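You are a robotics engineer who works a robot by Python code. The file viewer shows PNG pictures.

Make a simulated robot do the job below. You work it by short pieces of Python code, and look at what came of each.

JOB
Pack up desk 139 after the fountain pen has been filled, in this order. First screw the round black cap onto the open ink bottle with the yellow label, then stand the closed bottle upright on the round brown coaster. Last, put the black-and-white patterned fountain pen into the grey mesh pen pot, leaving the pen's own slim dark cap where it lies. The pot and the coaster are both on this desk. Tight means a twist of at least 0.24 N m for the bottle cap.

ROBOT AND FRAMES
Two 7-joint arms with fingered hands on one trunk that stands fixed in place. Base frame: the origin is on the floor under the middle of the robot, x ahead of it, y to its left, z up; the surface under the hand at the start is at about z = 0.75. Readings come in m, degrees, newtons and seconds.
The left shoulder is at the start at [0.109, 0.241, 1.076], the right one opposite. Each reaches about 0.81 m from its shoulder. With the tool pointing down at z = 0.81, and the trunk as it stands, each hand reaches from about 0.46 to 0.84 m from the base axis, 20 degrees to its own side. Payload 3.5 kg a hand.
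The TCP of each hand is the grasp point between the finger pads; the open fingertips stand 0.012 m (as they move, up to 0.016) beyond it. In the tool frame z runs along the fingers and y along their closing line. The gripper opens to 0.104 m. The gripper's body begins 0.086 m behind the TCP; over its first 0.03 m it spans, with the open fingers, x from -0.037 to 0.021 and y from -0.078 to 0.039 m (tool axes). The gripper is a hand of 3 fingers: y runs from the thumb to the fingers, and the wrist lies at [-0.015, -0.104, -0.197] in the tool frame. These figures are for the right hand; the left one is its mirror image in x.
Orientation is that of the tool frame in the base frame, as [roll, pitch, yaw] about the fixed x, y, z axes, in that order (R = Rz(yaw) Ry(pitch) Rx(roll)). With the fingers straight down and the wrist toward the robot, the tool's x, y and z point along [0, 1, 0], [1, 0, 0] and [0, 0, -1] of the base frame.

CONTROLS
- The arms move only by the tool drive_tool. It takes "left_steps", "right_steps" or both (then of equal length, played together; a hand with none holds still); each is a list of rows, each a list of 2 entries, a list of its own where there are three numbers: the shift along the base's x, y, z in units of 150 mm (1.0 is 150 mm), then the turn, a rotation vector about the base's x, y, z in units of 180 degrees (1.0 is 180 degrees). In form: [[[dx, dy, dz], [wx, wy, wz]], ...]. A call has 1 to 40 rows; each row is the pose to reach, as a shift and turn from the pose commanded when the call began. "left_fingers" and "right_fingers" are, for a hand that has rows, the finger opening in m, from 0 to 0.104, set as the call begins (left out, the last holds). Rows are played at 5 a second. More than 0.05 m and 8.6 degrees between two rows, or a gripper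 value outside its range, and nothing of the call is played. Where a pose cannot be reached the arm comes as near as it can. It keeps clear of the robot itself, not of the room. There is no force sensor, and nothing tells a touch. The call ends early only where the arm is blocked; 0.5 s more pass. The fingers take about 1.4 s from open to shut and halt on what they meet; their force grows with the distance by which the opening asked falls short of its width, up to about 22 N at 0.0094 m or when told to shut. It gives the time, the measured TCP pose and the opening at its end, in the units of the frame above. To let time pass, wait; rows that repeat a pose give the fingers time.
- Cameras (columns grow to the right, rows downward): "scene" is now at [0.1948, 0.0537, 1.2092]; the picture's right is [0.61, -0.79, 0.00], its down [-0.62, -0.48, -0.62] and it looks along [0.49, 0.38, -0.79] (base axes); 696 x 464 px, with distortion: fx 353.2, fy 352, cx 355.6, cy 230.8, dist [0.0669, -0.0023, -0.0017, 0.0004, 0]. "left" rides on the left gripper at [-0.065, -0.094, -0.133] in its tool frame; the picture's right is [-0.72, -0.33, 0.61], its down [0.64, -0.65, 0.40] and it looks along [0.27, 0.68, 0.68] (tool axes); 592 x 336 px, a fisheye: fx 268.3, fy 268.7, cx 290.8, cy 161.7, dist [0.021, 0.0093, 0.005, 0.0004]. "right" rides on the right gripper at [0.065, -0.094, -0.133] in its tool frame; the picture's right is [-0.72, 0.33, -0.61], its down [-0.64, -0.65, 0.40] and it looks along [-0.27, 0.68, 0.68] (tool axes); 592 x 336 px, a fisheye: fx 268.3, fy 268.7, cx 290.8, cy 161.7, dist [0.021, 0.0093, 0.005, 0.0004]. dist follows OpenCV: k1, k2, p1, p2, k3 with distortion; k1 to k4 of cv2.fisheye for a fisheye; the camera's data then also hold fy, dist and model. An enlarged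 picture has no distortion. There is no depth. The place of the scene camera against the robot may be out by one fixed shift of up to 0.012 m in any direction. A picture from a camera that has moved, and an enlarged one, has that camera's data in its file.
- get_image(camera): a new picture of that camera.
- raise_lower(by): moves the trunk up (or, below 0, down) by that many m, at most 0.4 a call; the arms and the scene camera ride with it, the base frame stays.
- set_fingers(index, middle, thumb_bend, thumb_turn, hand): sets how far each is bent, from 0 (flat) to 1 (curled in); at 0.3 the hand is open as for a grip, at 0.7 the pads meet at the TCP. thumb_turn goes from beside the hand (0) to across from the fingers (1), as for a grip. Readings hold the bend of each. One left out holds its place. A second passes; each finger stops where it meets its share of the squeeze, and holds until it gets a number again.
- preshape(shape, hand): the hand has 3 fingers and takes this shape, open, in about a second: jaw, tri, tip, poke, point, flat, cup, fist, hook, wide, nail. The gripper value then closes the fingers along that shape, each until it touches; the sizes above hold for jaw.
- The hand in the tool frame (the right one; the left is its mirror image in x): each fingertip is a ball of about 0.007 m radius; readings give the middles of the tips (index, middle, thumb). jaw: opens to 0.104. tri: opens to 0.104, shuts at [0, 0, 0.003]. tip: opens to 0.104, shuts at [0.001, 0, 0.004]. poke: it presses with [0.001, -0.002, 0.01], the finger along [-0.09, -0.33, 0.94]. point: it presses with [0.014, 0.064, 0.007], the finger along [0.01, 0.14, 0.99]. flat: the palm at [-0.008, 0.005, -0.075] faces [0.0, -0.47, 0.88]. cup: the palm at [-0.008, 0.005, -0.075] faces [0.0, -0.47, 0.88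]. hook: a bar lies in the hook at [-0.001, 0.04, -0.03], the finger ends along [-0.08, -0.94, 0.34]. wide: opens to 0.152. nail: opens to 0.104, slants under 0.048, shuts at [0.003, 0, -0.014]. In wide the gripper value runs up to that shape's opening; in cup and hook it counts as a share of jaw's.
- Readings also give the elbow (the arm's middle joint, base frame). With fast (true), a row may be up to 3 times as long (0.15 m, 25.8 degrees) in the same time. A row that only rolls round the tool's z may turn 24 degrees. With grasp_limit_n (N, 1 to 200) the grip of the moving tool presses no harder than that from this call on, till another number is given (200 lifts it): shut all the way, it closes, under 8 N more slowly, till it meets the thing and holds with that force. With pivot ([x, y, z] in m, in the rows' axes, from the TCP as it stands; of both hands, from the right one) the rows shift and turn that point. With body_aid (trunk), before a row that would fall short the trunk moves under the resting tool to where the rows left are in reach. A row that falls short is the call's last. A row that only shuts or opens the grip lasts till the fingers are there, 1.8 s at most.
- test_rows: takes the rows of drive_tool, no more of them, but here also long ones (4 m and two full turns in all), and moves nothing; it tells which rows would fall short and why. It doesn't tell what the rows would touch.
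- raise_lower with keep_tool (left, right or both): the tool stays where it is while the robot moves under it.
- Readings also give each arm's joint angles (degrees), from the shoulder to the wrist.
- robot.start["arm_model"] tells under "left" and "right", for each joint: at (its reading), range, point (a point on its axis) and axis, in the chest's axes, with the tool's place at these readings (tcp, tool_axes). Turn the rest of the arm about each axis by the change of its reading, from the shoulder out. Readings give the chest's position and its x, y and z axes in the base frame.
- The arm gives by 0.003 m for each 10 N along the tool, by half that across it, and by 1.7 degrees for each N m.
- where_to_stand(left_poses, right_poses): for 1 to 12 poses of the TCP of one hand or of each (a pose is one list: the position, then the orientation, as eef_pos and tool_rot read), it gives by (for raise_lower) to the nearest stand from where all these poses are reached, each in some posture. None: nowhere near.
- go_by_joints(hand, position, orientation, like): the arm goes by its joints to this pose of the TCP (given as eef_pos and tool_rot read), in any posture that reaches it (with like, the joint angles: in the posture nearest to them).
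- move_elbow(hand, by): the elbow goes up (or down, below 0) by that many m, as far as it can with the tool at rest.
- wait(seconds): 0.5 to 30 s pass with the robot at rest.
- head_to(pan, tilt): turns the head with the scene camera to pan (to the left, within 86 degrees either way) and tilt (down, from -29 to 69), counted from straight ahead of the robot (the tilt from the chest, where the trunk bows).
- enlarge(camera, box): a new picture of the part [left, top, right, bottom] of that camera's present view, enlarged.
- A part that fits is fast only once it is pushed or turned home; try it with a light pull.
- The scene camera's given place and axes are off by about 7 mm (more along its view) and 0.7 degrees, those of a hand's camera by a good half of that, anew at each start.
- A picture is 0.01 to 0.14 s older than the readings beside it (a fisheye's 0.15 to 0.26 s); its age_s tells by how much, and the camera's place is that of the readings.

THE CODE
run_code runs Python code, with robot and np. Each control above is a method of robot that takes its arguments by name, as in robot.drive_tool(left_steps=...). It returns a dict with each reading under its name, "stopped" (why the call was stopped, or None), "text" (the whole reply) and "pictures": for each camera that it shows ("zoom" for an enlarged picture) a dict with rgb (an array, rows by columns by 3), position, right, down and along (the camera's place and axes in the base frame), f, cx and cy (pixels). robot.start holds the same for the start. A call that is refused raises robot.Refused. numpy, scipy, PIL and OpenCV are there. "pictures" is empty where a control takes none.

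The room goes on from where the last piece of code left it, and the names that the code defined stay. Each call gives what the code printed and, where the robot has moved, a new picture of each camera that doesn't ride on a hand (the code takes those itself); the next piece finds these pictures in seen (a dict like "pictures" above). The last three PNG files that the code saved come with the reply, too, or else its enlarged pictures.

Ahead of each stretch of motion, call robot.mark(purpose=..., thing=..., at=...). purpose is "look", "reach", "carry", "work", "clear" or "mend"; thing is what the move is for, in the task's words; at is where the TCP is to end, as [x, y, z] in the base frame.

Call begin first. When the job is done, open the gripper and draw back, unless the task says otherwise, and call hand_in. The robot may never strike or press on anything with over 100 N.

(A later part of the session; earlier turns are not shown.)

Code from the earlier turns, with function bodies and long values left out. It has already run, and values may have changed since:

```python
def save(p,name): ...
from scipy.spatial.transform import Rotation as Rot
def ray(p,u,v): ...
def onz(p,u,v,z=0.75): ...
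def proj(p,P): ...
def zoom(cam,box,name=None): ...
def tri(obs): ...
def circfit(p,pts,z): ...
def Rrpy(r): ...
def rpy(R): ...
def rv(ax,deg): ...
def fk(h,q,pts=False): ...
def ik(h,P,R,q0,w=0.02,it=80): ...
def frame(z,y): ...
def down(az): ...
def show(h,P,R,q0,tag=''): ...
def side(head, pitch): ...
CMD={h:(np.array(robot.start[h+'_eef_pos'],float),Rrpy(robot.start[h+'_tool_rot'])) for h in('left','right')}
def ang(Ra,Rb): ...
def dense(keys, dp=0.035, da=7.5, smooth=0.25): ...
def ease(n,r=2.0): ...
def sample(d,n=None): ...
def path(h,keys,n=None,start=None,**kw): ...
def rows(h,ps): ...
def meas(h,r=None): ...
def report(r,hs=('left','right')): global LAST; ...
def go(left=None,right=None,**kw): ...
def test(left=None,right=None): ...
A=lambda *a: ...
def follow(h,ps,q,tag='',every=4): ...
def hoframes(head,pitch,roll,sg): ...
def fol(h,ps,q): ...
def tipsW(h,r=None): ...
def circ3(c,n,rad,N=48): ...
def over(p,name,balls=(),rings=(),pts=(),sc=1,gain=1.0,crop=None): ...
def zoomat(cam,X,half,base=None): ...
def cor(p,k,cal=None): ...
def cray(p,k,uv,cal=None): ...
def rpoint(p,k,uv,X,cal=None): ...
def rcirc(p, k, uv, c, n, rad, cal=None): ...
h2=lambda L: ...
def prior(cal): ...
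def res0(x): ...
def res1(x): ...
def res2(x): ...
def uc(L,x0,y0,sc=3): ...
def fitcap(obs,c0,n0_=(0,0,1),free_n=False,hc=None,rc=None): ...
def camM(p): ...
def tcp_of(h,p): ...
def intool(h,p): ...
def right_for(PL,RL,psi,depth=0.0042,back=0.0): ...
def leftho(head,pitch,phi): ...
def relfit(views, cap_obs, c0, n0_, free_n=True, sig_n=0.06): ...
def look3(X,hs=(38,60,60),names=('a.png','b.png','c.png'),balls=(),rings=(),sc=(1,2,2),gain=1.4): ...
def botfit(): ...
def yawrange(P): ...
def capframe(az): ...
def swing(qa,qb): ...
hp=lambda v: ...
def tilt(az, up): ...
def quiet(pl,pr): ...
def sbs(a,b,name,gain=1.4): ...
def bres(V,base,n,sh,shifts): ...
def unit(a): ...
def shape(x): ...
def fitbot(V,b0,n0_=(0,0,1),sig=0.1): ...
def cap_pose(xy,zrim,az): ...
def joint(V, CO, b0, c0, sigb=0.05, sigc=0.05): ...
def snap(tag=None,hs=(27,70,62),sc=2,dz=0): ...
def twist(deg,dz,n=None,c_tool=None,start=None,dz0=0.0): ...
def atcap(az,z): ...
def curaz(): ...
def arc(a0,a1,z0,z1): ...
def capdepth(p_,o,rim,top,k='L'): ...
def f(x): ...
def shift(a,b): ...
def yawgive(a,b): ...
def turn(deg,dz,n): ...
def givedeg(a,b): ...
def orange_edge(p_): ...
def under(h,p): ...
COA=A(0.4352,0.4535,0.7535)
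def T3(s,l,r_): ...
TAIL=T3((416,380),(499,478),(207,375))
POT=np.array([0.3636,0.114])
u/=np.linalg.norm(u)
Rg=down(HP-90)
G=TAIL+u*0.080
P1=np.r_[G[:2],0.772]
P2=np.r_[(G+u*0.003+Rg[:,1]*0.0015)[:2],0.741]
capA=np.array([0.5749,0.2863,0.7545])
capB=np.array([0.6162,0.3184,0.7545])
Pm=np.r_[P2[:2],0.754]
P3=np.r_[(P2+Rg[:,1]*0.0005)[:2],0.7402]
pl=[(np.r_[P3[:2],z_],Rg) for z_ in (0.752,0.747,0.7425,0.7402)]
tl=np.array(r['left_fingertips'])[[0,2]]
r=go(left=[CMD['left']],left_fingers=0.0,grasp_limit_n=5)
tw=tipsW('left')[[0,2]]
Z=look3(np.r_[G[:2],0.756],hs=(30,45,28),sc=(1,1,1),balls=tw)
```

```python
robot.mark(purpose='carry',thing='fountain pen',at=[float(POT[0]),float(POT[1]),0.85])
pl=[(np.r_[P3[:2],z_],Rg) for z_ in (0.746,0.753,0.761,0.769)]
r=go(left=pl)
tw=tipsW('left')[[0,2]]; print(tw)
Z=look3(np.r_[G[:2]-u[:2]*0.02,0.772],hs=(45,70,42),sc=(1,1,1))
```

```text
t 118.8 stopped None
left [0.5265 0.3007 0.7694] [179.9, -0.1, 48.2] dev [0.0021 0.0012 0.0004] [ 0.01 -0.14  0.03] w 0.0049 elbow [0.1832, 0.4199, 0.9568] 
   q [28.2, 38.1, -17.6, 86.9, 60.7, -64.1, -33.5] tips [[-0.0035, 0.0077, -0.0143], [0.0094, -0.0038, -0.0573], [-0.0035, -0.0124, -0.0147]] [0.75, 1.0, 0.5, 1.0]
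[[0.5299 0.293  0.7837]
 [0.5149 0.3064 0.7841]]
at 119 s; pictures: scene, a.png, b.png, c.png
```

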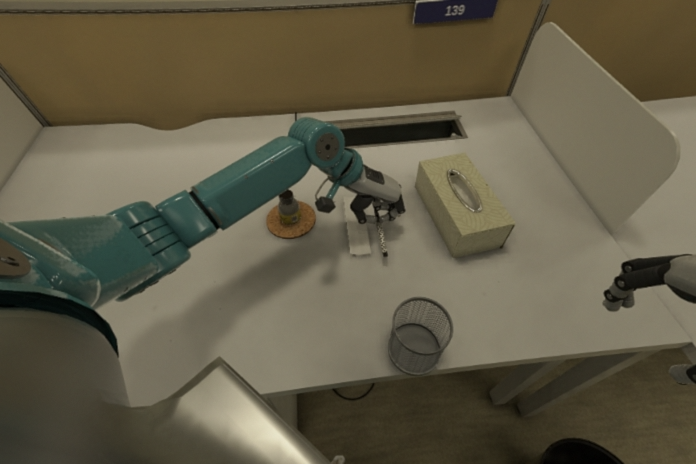

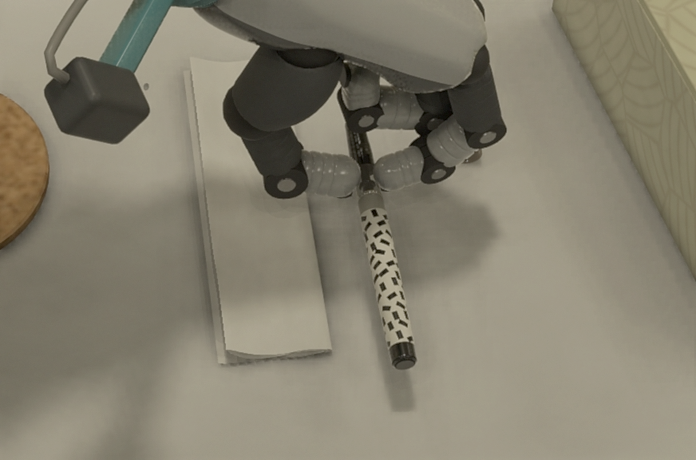

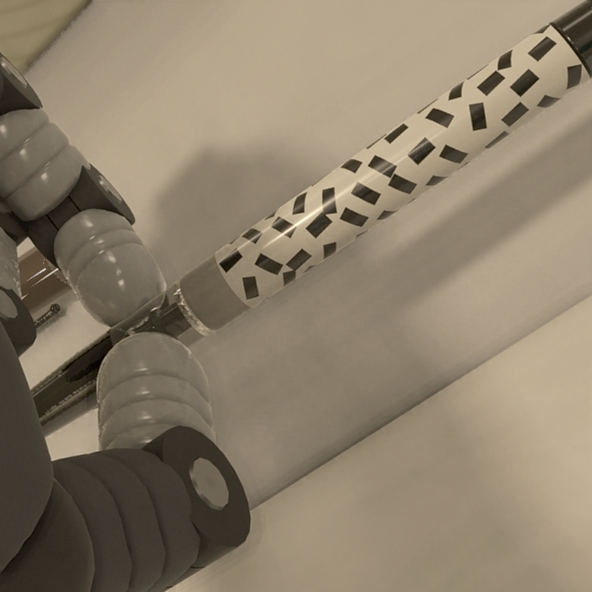

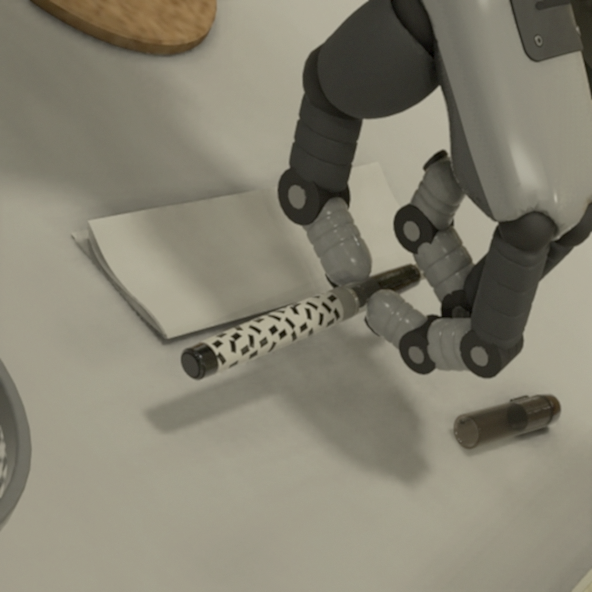

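```python
C={k:cor(Z[k],k) for k in 'SLR'}
Pn,Rn=meas('left')
Xt,e=tri([(C['S'],404,365),(C['R'],192,364)]); print('tail',Xt,e,Rn.T@(Xt-Pn))
Xb,e=tri([(C['S'],371,201),(C['R'],346,300),(C['L'],213,293)]); print('band',Xb,e,Rn.T@(Xb-Pn))
Xb2,e=tri([(C['S'],371,201),(C['R'],346,300)]); print('band SR',Xb2,e,Rn.T@(Xb2-Pn))
Zq=look3(np.r_[POT,0.80],hs=(55,70,80),sc=(1,1,1),rings=[(np.r_[POT,0.84],[0,0,1],0.042),(np.r_[POT,0.749],[0,0,1],0.036)])
```

```text
tail [0.4637 0.2404 0.7758] [0.0008, 0.0008] [-0.0868 -0.0066 -0.0066]
band [0.5123 0.29   0.7819] [0.0003, 0.0019, 0.0019] [-0.0174 -0.0034 -0.0126]
band SR [0.5133 0.2905 0.7821] [0.001, 0.001] [-0.0163 -0.003  -0.0127]
at 119 s; pictures: a.png, b.png, c.png
```

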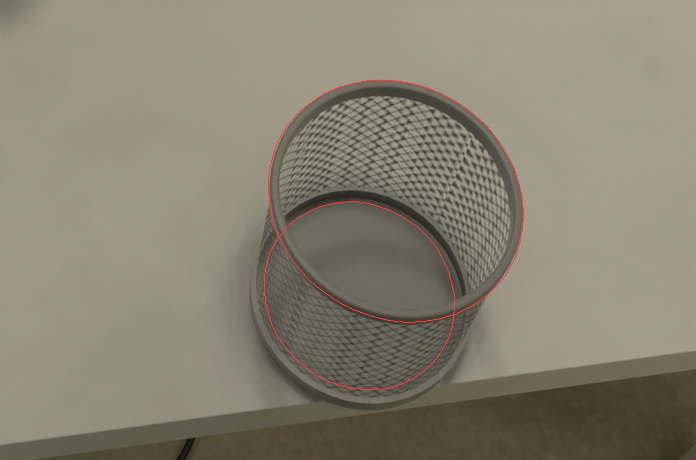

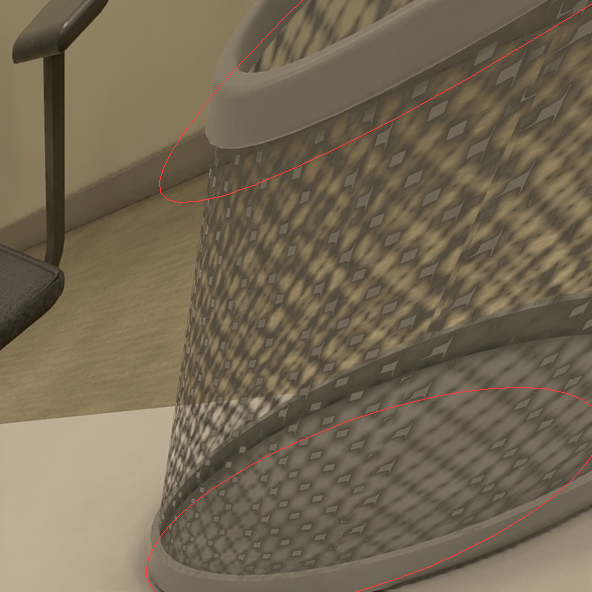

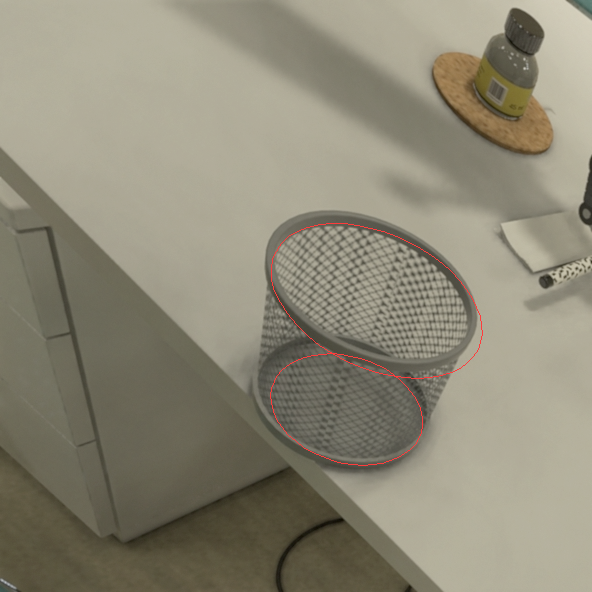

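```python
from scipy.optimize import least_squares
Cq={k:cor(Zq[k],k) for k in 'SLR'}
def fitc(obs,x0,fixz=None):
    def res(x):
        z_=fixz if fixz is not None else x[2]
        return [np.linalg.norm(onz(Cq[k],a,b,z=z_)[:2]-x[:2])-x[3] for k,pp in obs.items() for a,b in pp]
    s=least_squares(res,x0); return s.x,np.round(s.fun,4)
rim={'S':[(382,86),(518,210),(415,318),(275,185),(303,118),(470,122),(490,287),(310,272)],
     'R':[(330,216),(271,255),(473,315),(415,363),(400,236),(330,338),(450,275),(290,302)]}
xr,e=fitc(rim,[0.3636,0.114,0.845,0.04]); print(xr,e)
base={'S':[(250,280),(370,408),(290,375),(440,385)],'R':[(253,385),(360,469),(300,450),(420,447)]}
xb,e=fitc(base,[0.3636,0.114,0.75,0.04],fixz=0.75); print(xb,e)
for k,nm in zip('SLR',('a.png','b.png','c.png')):
    over(Cq[k],nm,rings=[(xr[:3],[0,0,1],xr[3]),(np.r_[xb[:2],0.75],[0,0,1],xb[3])],gain=1.4)
```

```text
[0.3602 0.113  0.8461 0.0389] [ 0.0011  0.0007  0.0006  0.0003  0.0007 -0.0001  0.0008 -0.      0.0007
  0.0002  0.0004 -0.0005 -0.0012 -0.0008 -0.0017 -0.0011]
[0.3616 0.1142 0.75   0.0406] [-0.0003  0.0005 -0.0005  0.0023  0.001  -0.001  -0.0024  0.0004]
at 119 s; pictures: a.png, b.png, c.png
```

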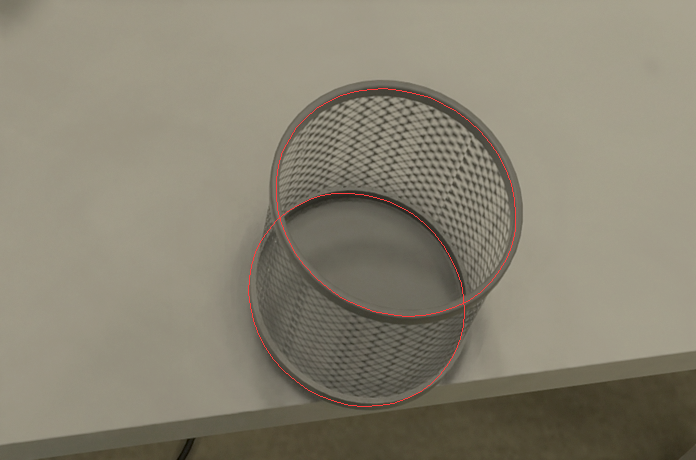

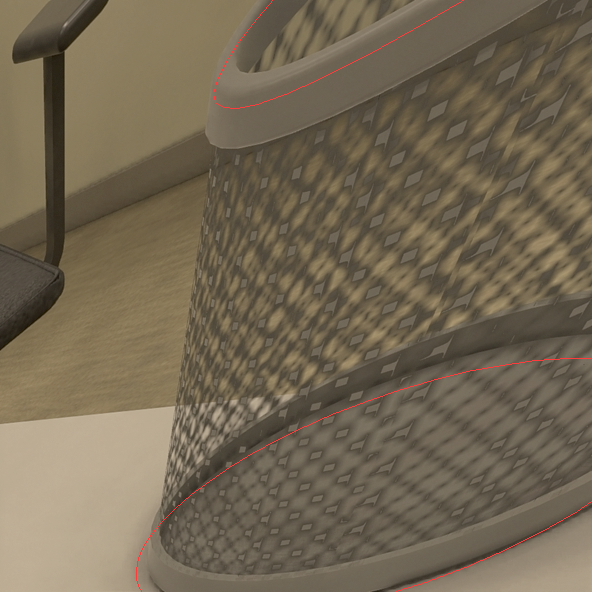

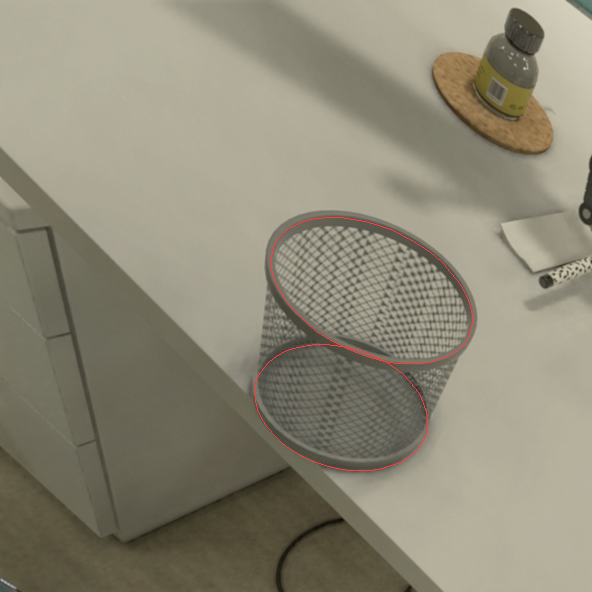

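```python
POT=np.array([0.3605,0.1135]); RIMZ=0.848
tT=np.array([-0.0868,-0.0066,-0.0066]); tP=np.array([-0.0035,-0.0025,-0.0135]); ax_=(tP-tT)/np.linalg.norm(tP-tT); tN=tT+ax_*0.12
q0=np.array(r['left_joint angles'])
def plan(h,p,show=False):
    Rp=under(h,p); a=Rp@ax_; hd=a[:2]/np.linalg.norm(a[:2])
    Pin=np.r_[POT+hd*0.002,RIMZ+0.014]-Rp@tT          # tail just over the rim's plane
    Pend=np.r_[POT+hd*0.011,0.860]-Rp@tP
    w=Rot.from_matrix(Rp@Rg.T).as_rotvec(); Rs=lambda s: Rot.from_rotvec(w*s).as_matrix()@Rg
    P0=CMD['left'][0]
    keys=[(P0+[-0.004,-0.005,0.045],Rs(0.06)),(np.r_[(P0[:2]*0.45+Pin[:2]*0.55),Pin[2]+0.005],Rs(0.62)),(Pin+[0,0,0.012],Rp)]
    pl=path('left',keys,dp=0.028,da=6.5)
    p2=path('left',[(Pin,Rp),(Pend,Rp)],start=pl[-1],dp=0.022)
    q,em,m,el,tr=fol('left',pl+p2,q0)
    print(h,p,'tilt',round(np.degrees(np.arccos(a[2])),1),len(pl),len(p2),q.round(),round(em,4),round(m,1),el.round(2),quiet(pl+p2,None))
    if show:
        for P,R in pl+p2:
            t=P+R@tT; c=P+R@np.array([-0.065,-0.094,-0.133])
            print(P.round(3),'tail',t.round(3),'r',round(float(np.linalg.norm(t[:2]-POT)),3),'cam',c.round(3))
    return pl,p2,Rp,Pin,Pend
for h in (-35,-45,-55):
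    for p in (25,30): plan(h,p)
pl,p2,Rp,Pin,Pend=plan(-45,30,True)
```

```text
-35 25 tilt 20.5 18 6 [   1.   45.  -24.  125.   90.  -42. -133.] 0.0 18.7 [0.07 0.45 0.96] every row is in reach
-35 30 tilt 25.4 18 6 [   5.   46.  -25.  126.   86.  -45. -123.] 0.0 17.7 [0.09 0.45 0.96] every row is in reach
-45 25 tilt 20.5 19 6 [   4.   40.  -19.  120.   96.  -58. -141.] 0.0 24.2 [0.08 0.43 0.94] every row is in reach
-45 30 tilt 25.4 19 6 [   8.   42.  -22.  121.   93.  -59. -133.] 0.0 23.1 [0.1  0.43 0.94] every row is in reach
-55 25 tilt 20.5 20 6 [  10.   36.  -19.  114.  100.  -71. -146.] 0.0 26.1 [0.11 0.41 0.93] every row is in reach
-55 30 tilt 25.4 20 6 [  13.   39.  -22.  115.   98.  -71. -139.] 0.0 28.9 [0.12 0.42 0.94] every row is in reach
-45 30 tilt 25.4 19 6 [   8.   42.  -22.  121.   93.  -59. -133.] 0.0 23.1 [0.1  0.43 0.94] every row is in reach
[0.523 0.298 0.78 ] tail [0.459 0.239 0.785] r 0.16 cam [0.408 0.315 0.911]
[0.52  0.294 0.803] tail [0.453 0.238 0.806] r 0.155 cam [0.4   0.317 0.929]
[0.514 0.283 0.825] tail [0.442 0.234 0.822] r 0.145 cam [0.388 0.317 0.942]
[0.507 0.271 0.839] tail [0.431 0.228 0.831] r 0.135 cam [0.377 0.315 0.947]
[0.5   0.258 0.852] tail [0.421 0.222 0.839] r 0.124 cam [0.367 0.314 0.952]
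[0.492 0.246 0.865] tail [0.412 0.216 0.847] r 0.115 cam [0.358 0.312 0.956]
[0.485 0.233 0.878] tail [0.404 0.211 0.854] r 0.107 cam [0.351 0.311 0.96 ]
[0.478 0.221 0.891] tail [0.397 0.205 0.862] r 0.099 cam [0.346 0.31  0.964]
[0.471 0.208 0.904] tail [0.391 0.199 0.869] r 0.091 cam [0.342 0.308 0.968]
[0.463 0.195 0.917] tail [0.386 0.194 0.877] r 0.084 cam [0.34  0.306 0.973]
[0.456 0.182 0.929] tail [0.382 0.187 0.884] r 0.077 cam [0.339 0.304 0.977]
[0.448 0.168 0.937] tail [0.377 0.18  0.887] r 0.068 cam [0.339 0.3   0.977]
[0.439 0.153 0.94 ] tail [0.373 0.17  0.885] r 0.058 cam [0.339 0.293 0.974]
[0.43  0.137 0.941] tail [0.37  0.16  0.882] r 0.048 cam [0.34  0.286 0.969]
[0.42  0.122 0.943] tail [0.367 0.149 0.879] r 0.036 cam [0.342 0.277 0.964]
[0.411 0.106 0.944] tail [0.365 0.138 0.877] r 0.025 cam [0.345 0.267 0.961]
[0.402 0.09  0.945] tail [0.363 0.126 0.875] r 0.013 cam [0.349 0.257 0.958]
[0.395 0.077 0.946] tail [0.362 0.116 0.874] r 0.003 cam [0.352 0.247 0.956]
[0.392 0.073 0.946] tail [0.362 0.112 0.874] r 0.002 cam [0.354 0.243 0.956]
[0.392 0.073 0.937] tail [0.362 0.112 0.865] r 0.002 cam [0.354 0.244 0.948]
[0.388 0.077 0.919] tail [0.358 0.116 0.847] r 0.004 cam [0.35  0.248 0.929]
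[0.384 0.082 0.899] tail [0.354 0.122 0.827] r 0.01 cam [0.346 0.253 0.909]
[0.38  0.088 0.878] tail [0.35  0.127 0.807] r 0.017 cam [0.342 0.258 0.889]
[0.376 0.092 0.862] tail [0.346 0.131 0.79 ] r 0.023 cam [0.338 0.263 0.873]
[0.375 0.094 0.856] tail [0.345 0.133 0.784] r 0.025 cam [0.337 0.265 0.866]
at 119 s; pictures: scene
```

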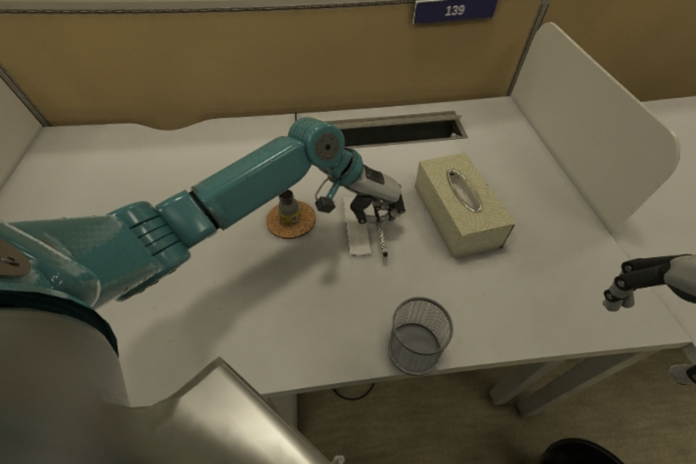

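```python
robot.mark(purpose='carry',thing='fountain pen',at=[float(x) for x in Pend])
r=go(left=pl)
Pn,Rn=meas('left')
Z=look3(np.r_[POT,0.89],hs=(85,110,110),sc=(1,1,1),rings=[(np.r_[POT,0.847],[0,0,1],0.0395),(Pn+Rn@tT,Rn@ax_,0.0055)],balls=tipsW('left')[[0,2]])
```

```text
t 123.1 stopped None
left [0.3918 0.0739 0.9458] [179.7, -59.8, -44.7] dev [-0.      0.0014 -0.0001] [0.03 0.25 0.04] w 0.0047 elbow [0.1531, 0.4258, 0.9497] 
   q [20.9, 39.9, -21.6, 128.6, 90.6, -64.6, -112.5] tips [[-0.0035, 0.0077, -0.0143], [0.0089, -0.0023, -0.0575], [-0.0019, -0.0121, -0.0156]] [0.75, 1.0, 0.5, 1.0]
at 123 s; pictures: scene, a.png, b.png, c.png
```

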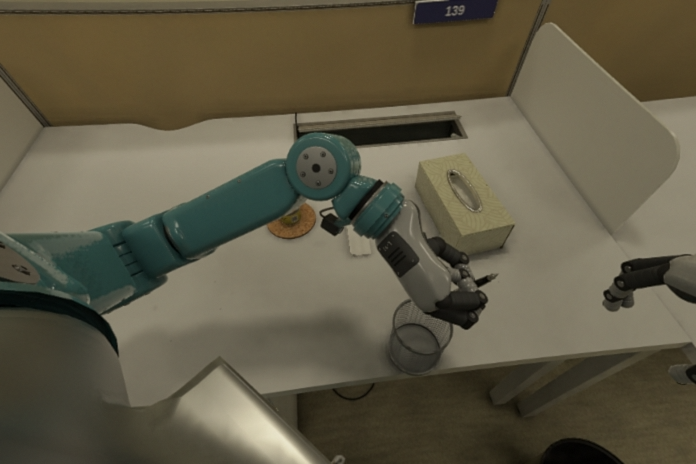

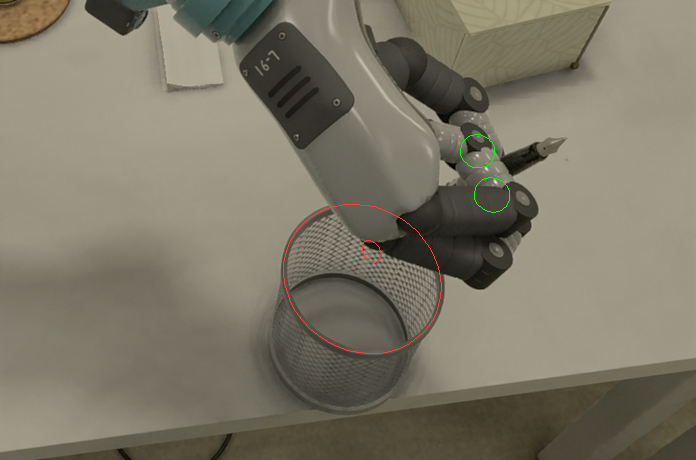

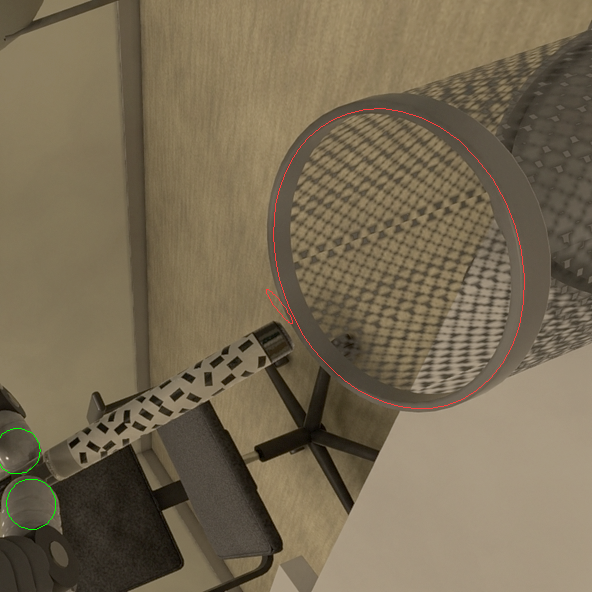

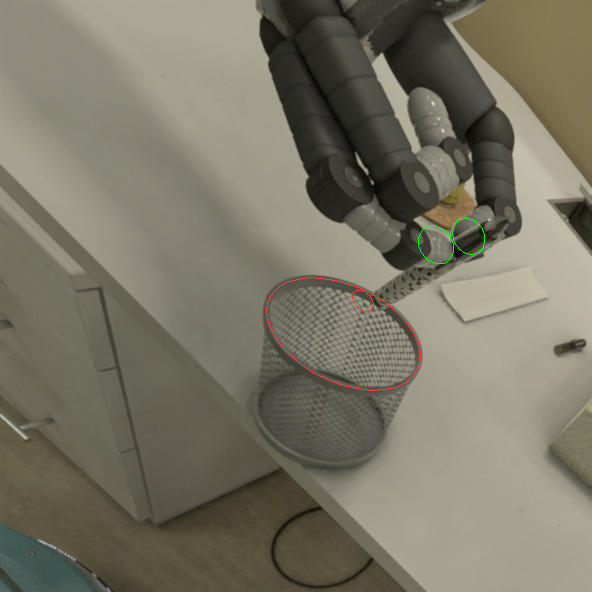

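```python
C={k:cor(Z[k],k) for k in 'SLR'}
Xt,e=tri([(C['L'],283,338),(C['R'],381,299)]); print('tail',Xt,e,Rn.T@(Xt-Pn),Xt[:2]-POT)
Xn,e=tri([(C['S'],567,139),(C['R'],508,221)]); print('nib',Xn,e,Rn.T@(Xn-Pn),np.linalg.norm(Xn-Xt))
Xp=tipsW('left')[[0,2]].mean(0); print('pinch',Xp,Rn.T@(Xp-Pn))
a=(Xn-Xt)/np.linalg.norm(Xn-Xt); print(a,np.degrees(np.arccos(a[2])),np.degrees(np.arctan2(a[1],a[0])))
for nm,s_,r_ in (('iPIP',(495,250),(352,180)),('mPIP',(524,200),(421,181)),('tIP',(477,94),(511,214))):
    X,e=tri([(C['S'],*s_),(C['R'],*r_)]); print(nm,X,e,Rn.T@(X-Pn))
```

```text
tail [0.3692 0.1161 0.8777] [0.0001, 0.0001] [-0.0818 -0.0141 -0.0054] [0.0087 0.0026]
nib [0.3938 0.0651 0.9837] [0.001, 0.001] [ 0.0366  0.0049 -0.0124] 0.12017653060173977
pinch [0.3833 0.0856 0.951 ] [-0.0027 -0.0022 -0.0149]
[ 0.2048 -0.4244  0.882 ] 28.115012440490432 -64.23808577804844
iPIP [0.3436 0.066  0.9672] [0.0012, 0.0012] [ 0.0041  0.0397 -0.0353]
mPIP [0.3625 0.0667 0.979 ] [0.0008, 0.0008] [ 0.0207  0.0259 -0.0301]
tIP [0.4056 0.1048 0.9654] [0.0005, 0.0005] [ 0.011  -0.0316 -0.0203]
at 123 s; pictures: none, as the robot has not moved
```

```python
tT=Rn.T@(Xt-Pn); tP=Rn.T@(Xp-Pn); tN=Rn.T@(Xn-Pn); ax_=(tN-tT)/np.linalg.norm(tN-tT)
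a=Rp@ax_; hd=a[:2]/np.linalg.norm(a[:2])
Pin=np.r_[POT+hd*0.0,RIMZ+0.002]-Rp@tT
Pend=np.r_[POT+hd*0.015,0.862]-Rp@tP
p2=path('left',[(Pin,Rp),(Pend,Rp)],dp=0.02)
for P,R in p2:
    t=P+R@tT; print(P.round(3),t.round(3),round(float(np.linalg.norm(t[:2]-POT)),3))
print(quiet(p2,None))
robot.mark(purpose='carry',thing='fountain pen',at=[float(x) for x in Pend])
r=go(left=p2)
Pn,Rn=meas('left')
Z=look3(np.r_[POT,0.83],hs=(65,110,80),sc=(1,1,1),rings=[(Pn+Rn@tT,Rn@ax_,0.0055)])
```

```text
[0.39  0.072 0.939] [0.367 0.114 0.871] 0.007
[0.385 0.072 0.925] [0.363 0.115 0.856] 0.003
[0.382 0.075 0.908] [0.36  0.117 0.84 ] 0.004
[0.38  0.079 0.891] [0.357 0.121 0.823] 0.008
[0.378 0.083 0.875] [0.355 0.125 0.807] 0.013
[0.376 0.087 0.862] [0.354 0.129 0.794] 0.017
[0.375 0.088 0.857] [0.353 0.13  0.789] 0.018
every row is in reach
t 125.1 stopped None
left [0.3759 0.0898 0.8562] [179.5, -59.9, -44.7] dev [ 0.0004  0.0015 -0.0007] [-0.11  0.25 -0.13] w 0.0047 elbow [0.0954, 0.4238, 0.938] 
   q [8.0, 39.4, -21.2, 120.6, 91.8, -60.7, -131.8] tips [[-0.0035, 0.0077, -0.0143], [0.0089, -0.0023, -0.0575], [-0.001, -0.0123, -0.0157]] [0.75, 1.0, 0.5, 1.0]
at 125 s; pictures: scene, a.png, b.png, c.png
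```

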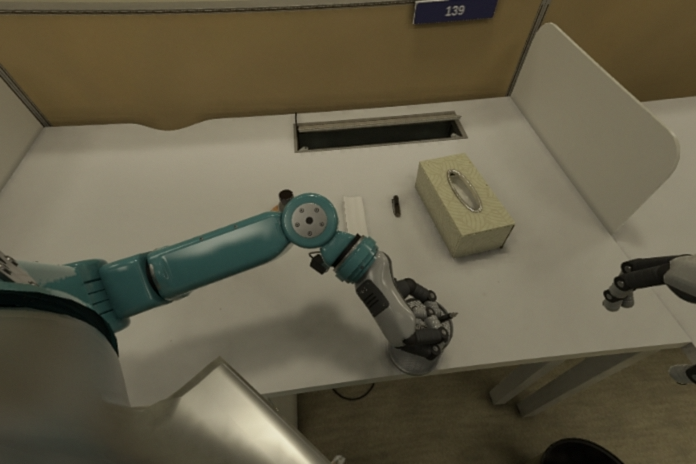

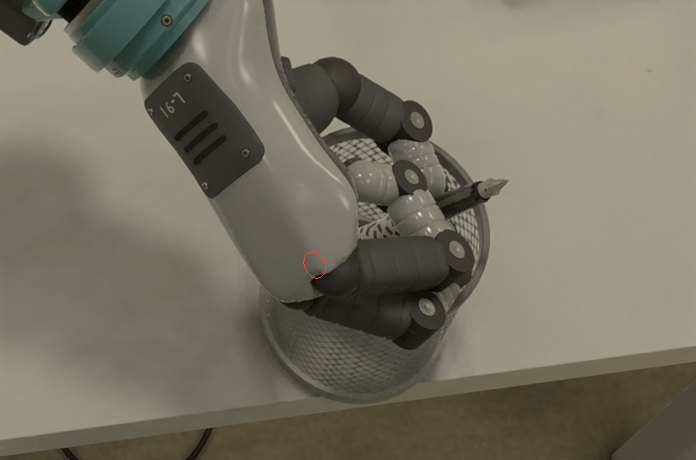

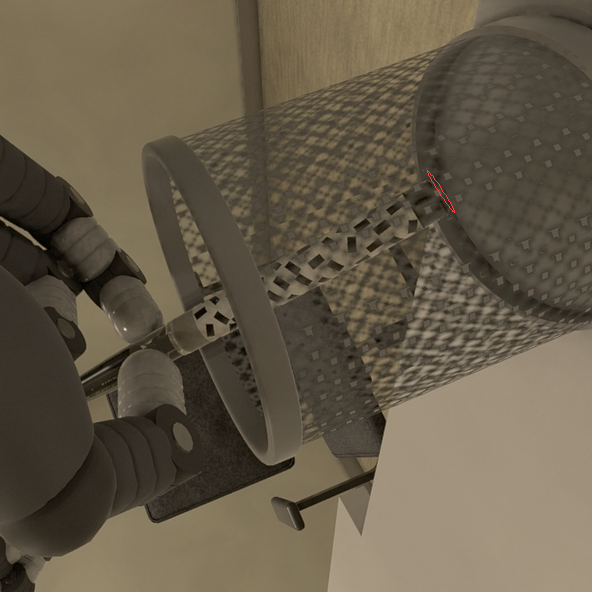

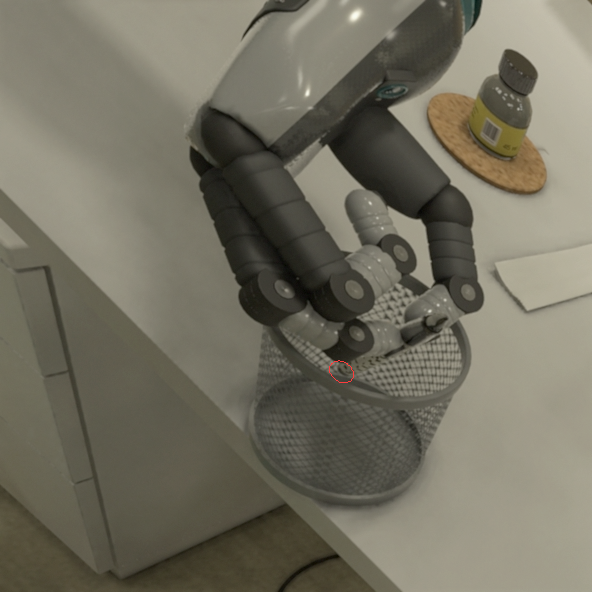

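```python
AWAY=Pend-Rp[:,2]*0.11+np.array([0,0,0.035])
robot.mark(purpose='clear',thing='fountain pen',at=[float(x) for x in AWAY])
r=go(left=[CMD['left']],left_fingers=0.026)
Z=look3(np.r_[POT,0.82],hs=(65,120,80),sc=(1,1,1),rings=[(np.r_[POT,0.847],[0,0,1],0.0395)])
```

```text
t 126.4 stopped None
left [0.3757 0.0898 0.8562] [179.6, -59.8, -44.6] dev [ 0.0002  0.0015 -0.0007] [-0.    0.28  0.05] w 0.0259 elbow [0.0954, 0.4238, 0.938] 
   q [8.0, 39.4, -21.2, 120.7, 91.7, -60.7, -131.6] tips [[-0.0019, 0.02, -0.0128], [0.0093, -0.004, -0.0478], [-0.0022, -0.0223, -0.0153]] [0.71, 0.94, 0.5, 1.0]
at 126 s; pictures: scene, a.png, b.png, c.png
```

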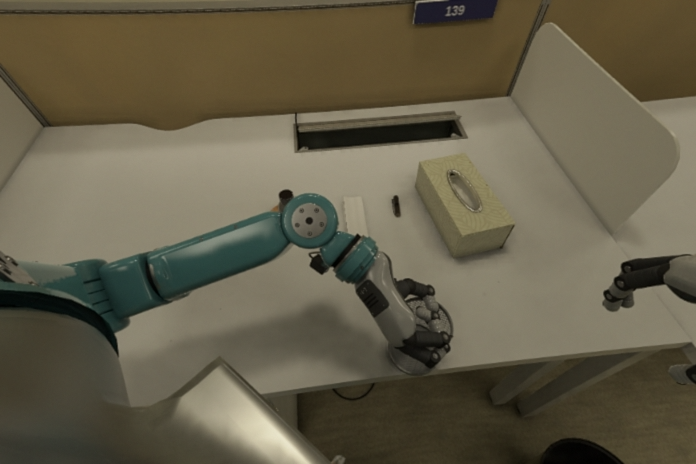

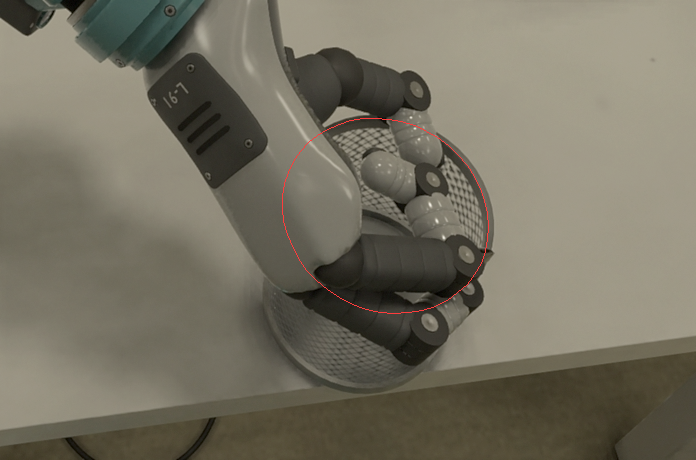

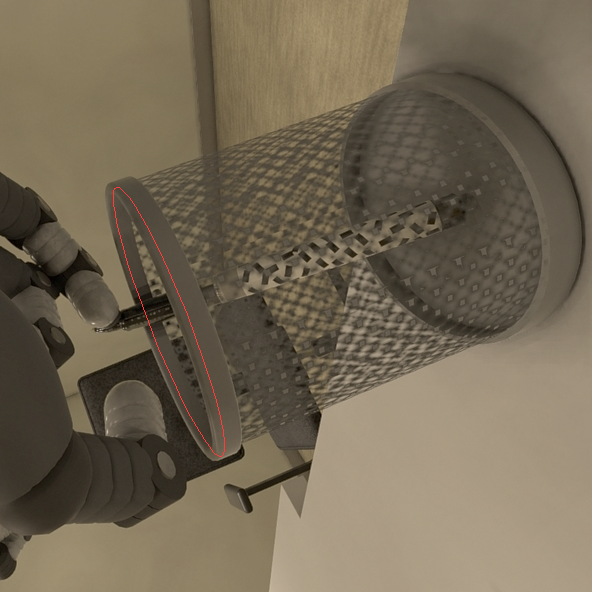

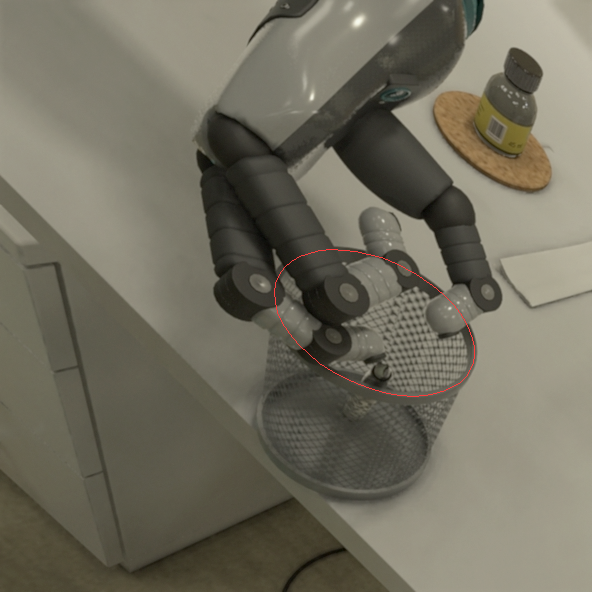

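```python
AWAY=np.array([0.385,0.215,0.985])
k1=Pend-Rp[:,2]*0.025+np.array([0,0,0.04])
pl=path('left',[(k1,Rp),(AWAY,Rp)],dp=0.035)
print(len(pl),[P.round(3) for P,R in pl]); msg=quiet(pl,None); print(msg)
if 'every row' in msg:
    robot.mark(purpose='clear',thing='fountain pen',at=[float(x) for x in AWAY])
    r=go(left=pl,left_fingers=0.07)
    z=zoomat('scene',np.r_[POT,0.82],60); over(cor(z,'S'),'a.png',rings=[(np.r_[POT,0.847],[0,0,1],0.0395)],gain=1.4)
    z=zoomat('right',np.r_[POT,0.81],70); over(cor(z,'R'),'b.png',gain=1.4)
    z=zoomat('right',COA+[0,0,0.03],30); over(cor(z,'R'),'c.png',gain=1.4)
```

```text
8 [array([0.372, 0.091, 0.868]), array([0.366, 0.1  , 0.892]), array([0.365, 0.118, 0.915]), array([0.368, 0.14 , 0.934]), array([0.374, 0.165, 0.951]), array([0.379, 0.189, 0.967]), array([0.383, 0.208, 0.98 ]), array([0.385, 0.215, 0.985])]
every row is in reach
t 128.4 stopped None
left [0.386  0.2164 0.9841] [179.6, -59.8, -44.6] dev [ 0.001   0.0014 -0.0009] [-0.    0.28  0.05] w 0.0702 elbow [0.0934, 0.4957, 1.0163] 
   q [5.4, 56.8, 7.1, 123.0, 119.4, -73.7, -129.6] tips [[0.0004, 0.042, 0.0019], [0.0082, -0.0028, -0.0463], [0.0, -0.0424, 0.0018]] [0.43, 0.93, 0.44, 1.0]
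at 128 s; pictures: scene, a.png, b.png, c.png
```

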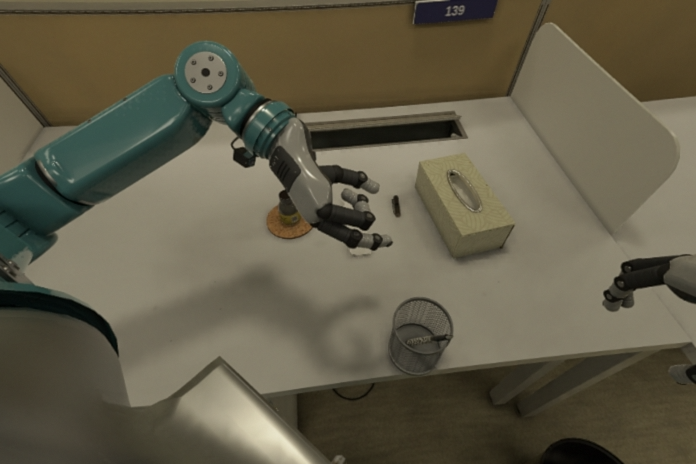

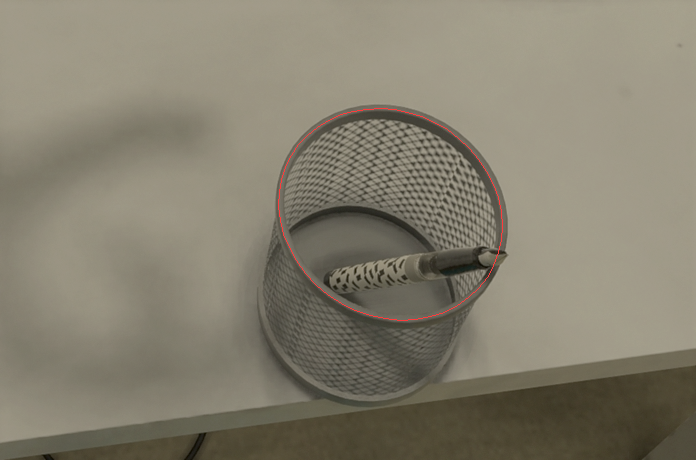

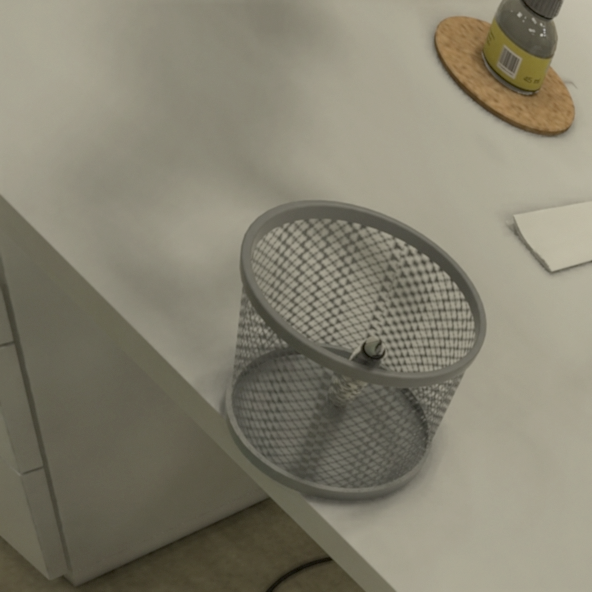

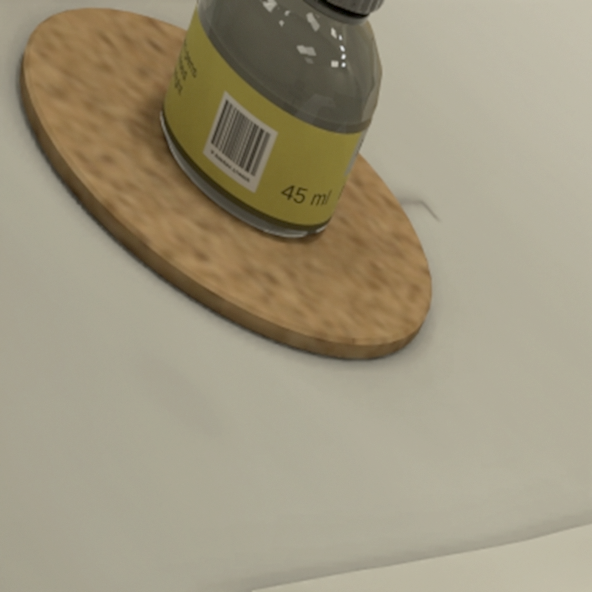

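```python
p=robot.get_image(camera='right')['pictures']['right']
c=proj(p,COA+[0,0,0.035])[0]; print(c)
z=zoom('right',[int(c[0]-45),max(0,int(c[1]-45)),int(c[0]+45),int(c[1]+45)]); over(cor(z,'R'),'a.png',gain=1.4)
z=zoomat('right',np.array([0.52,0.33,0.75]),65)
old=[np.array([0.544,0.413,0.75]),np.array([0.434,0.311,0.75]),np.array([0.462,0.283,0.75]),capA,capB]
over(cor(z,'R'),'b.png',pts=old,gain=1.3)
z=zoomat('scene',COA+[0,0,0.03],35); over(cor(z,'S'),'c.png',rings=[(COA,[0,0,1],0.05)],gain=1.4)
```

```text
[206.4364 -12.041 ]
at 128 s; pictures: a.png, b.png, c.png
```

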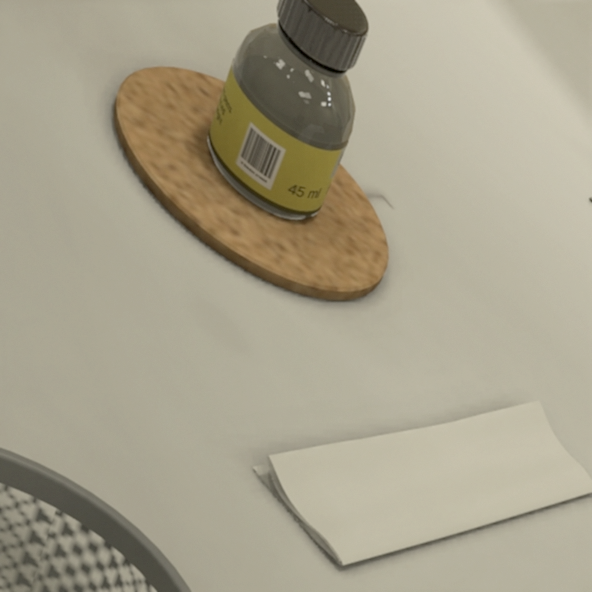

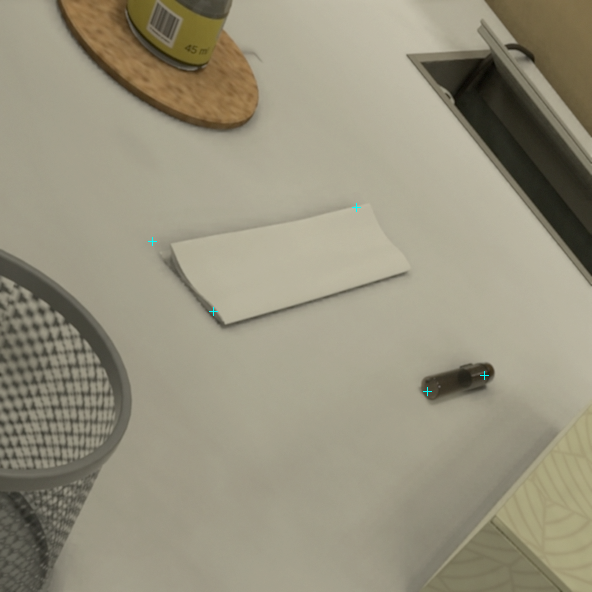

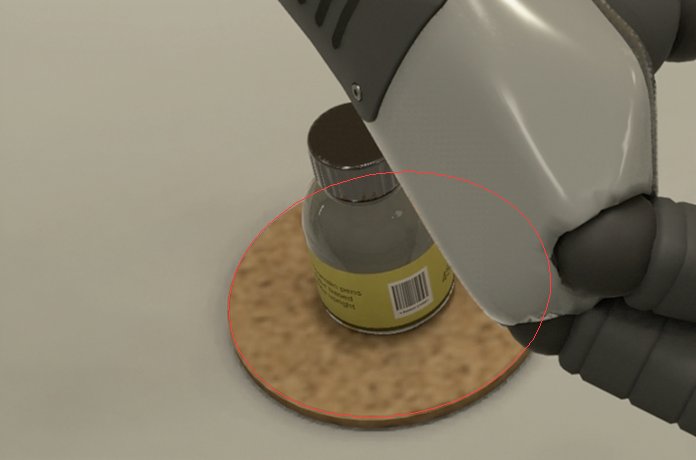

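Request:
hand_in()

```text
Handed in.
```

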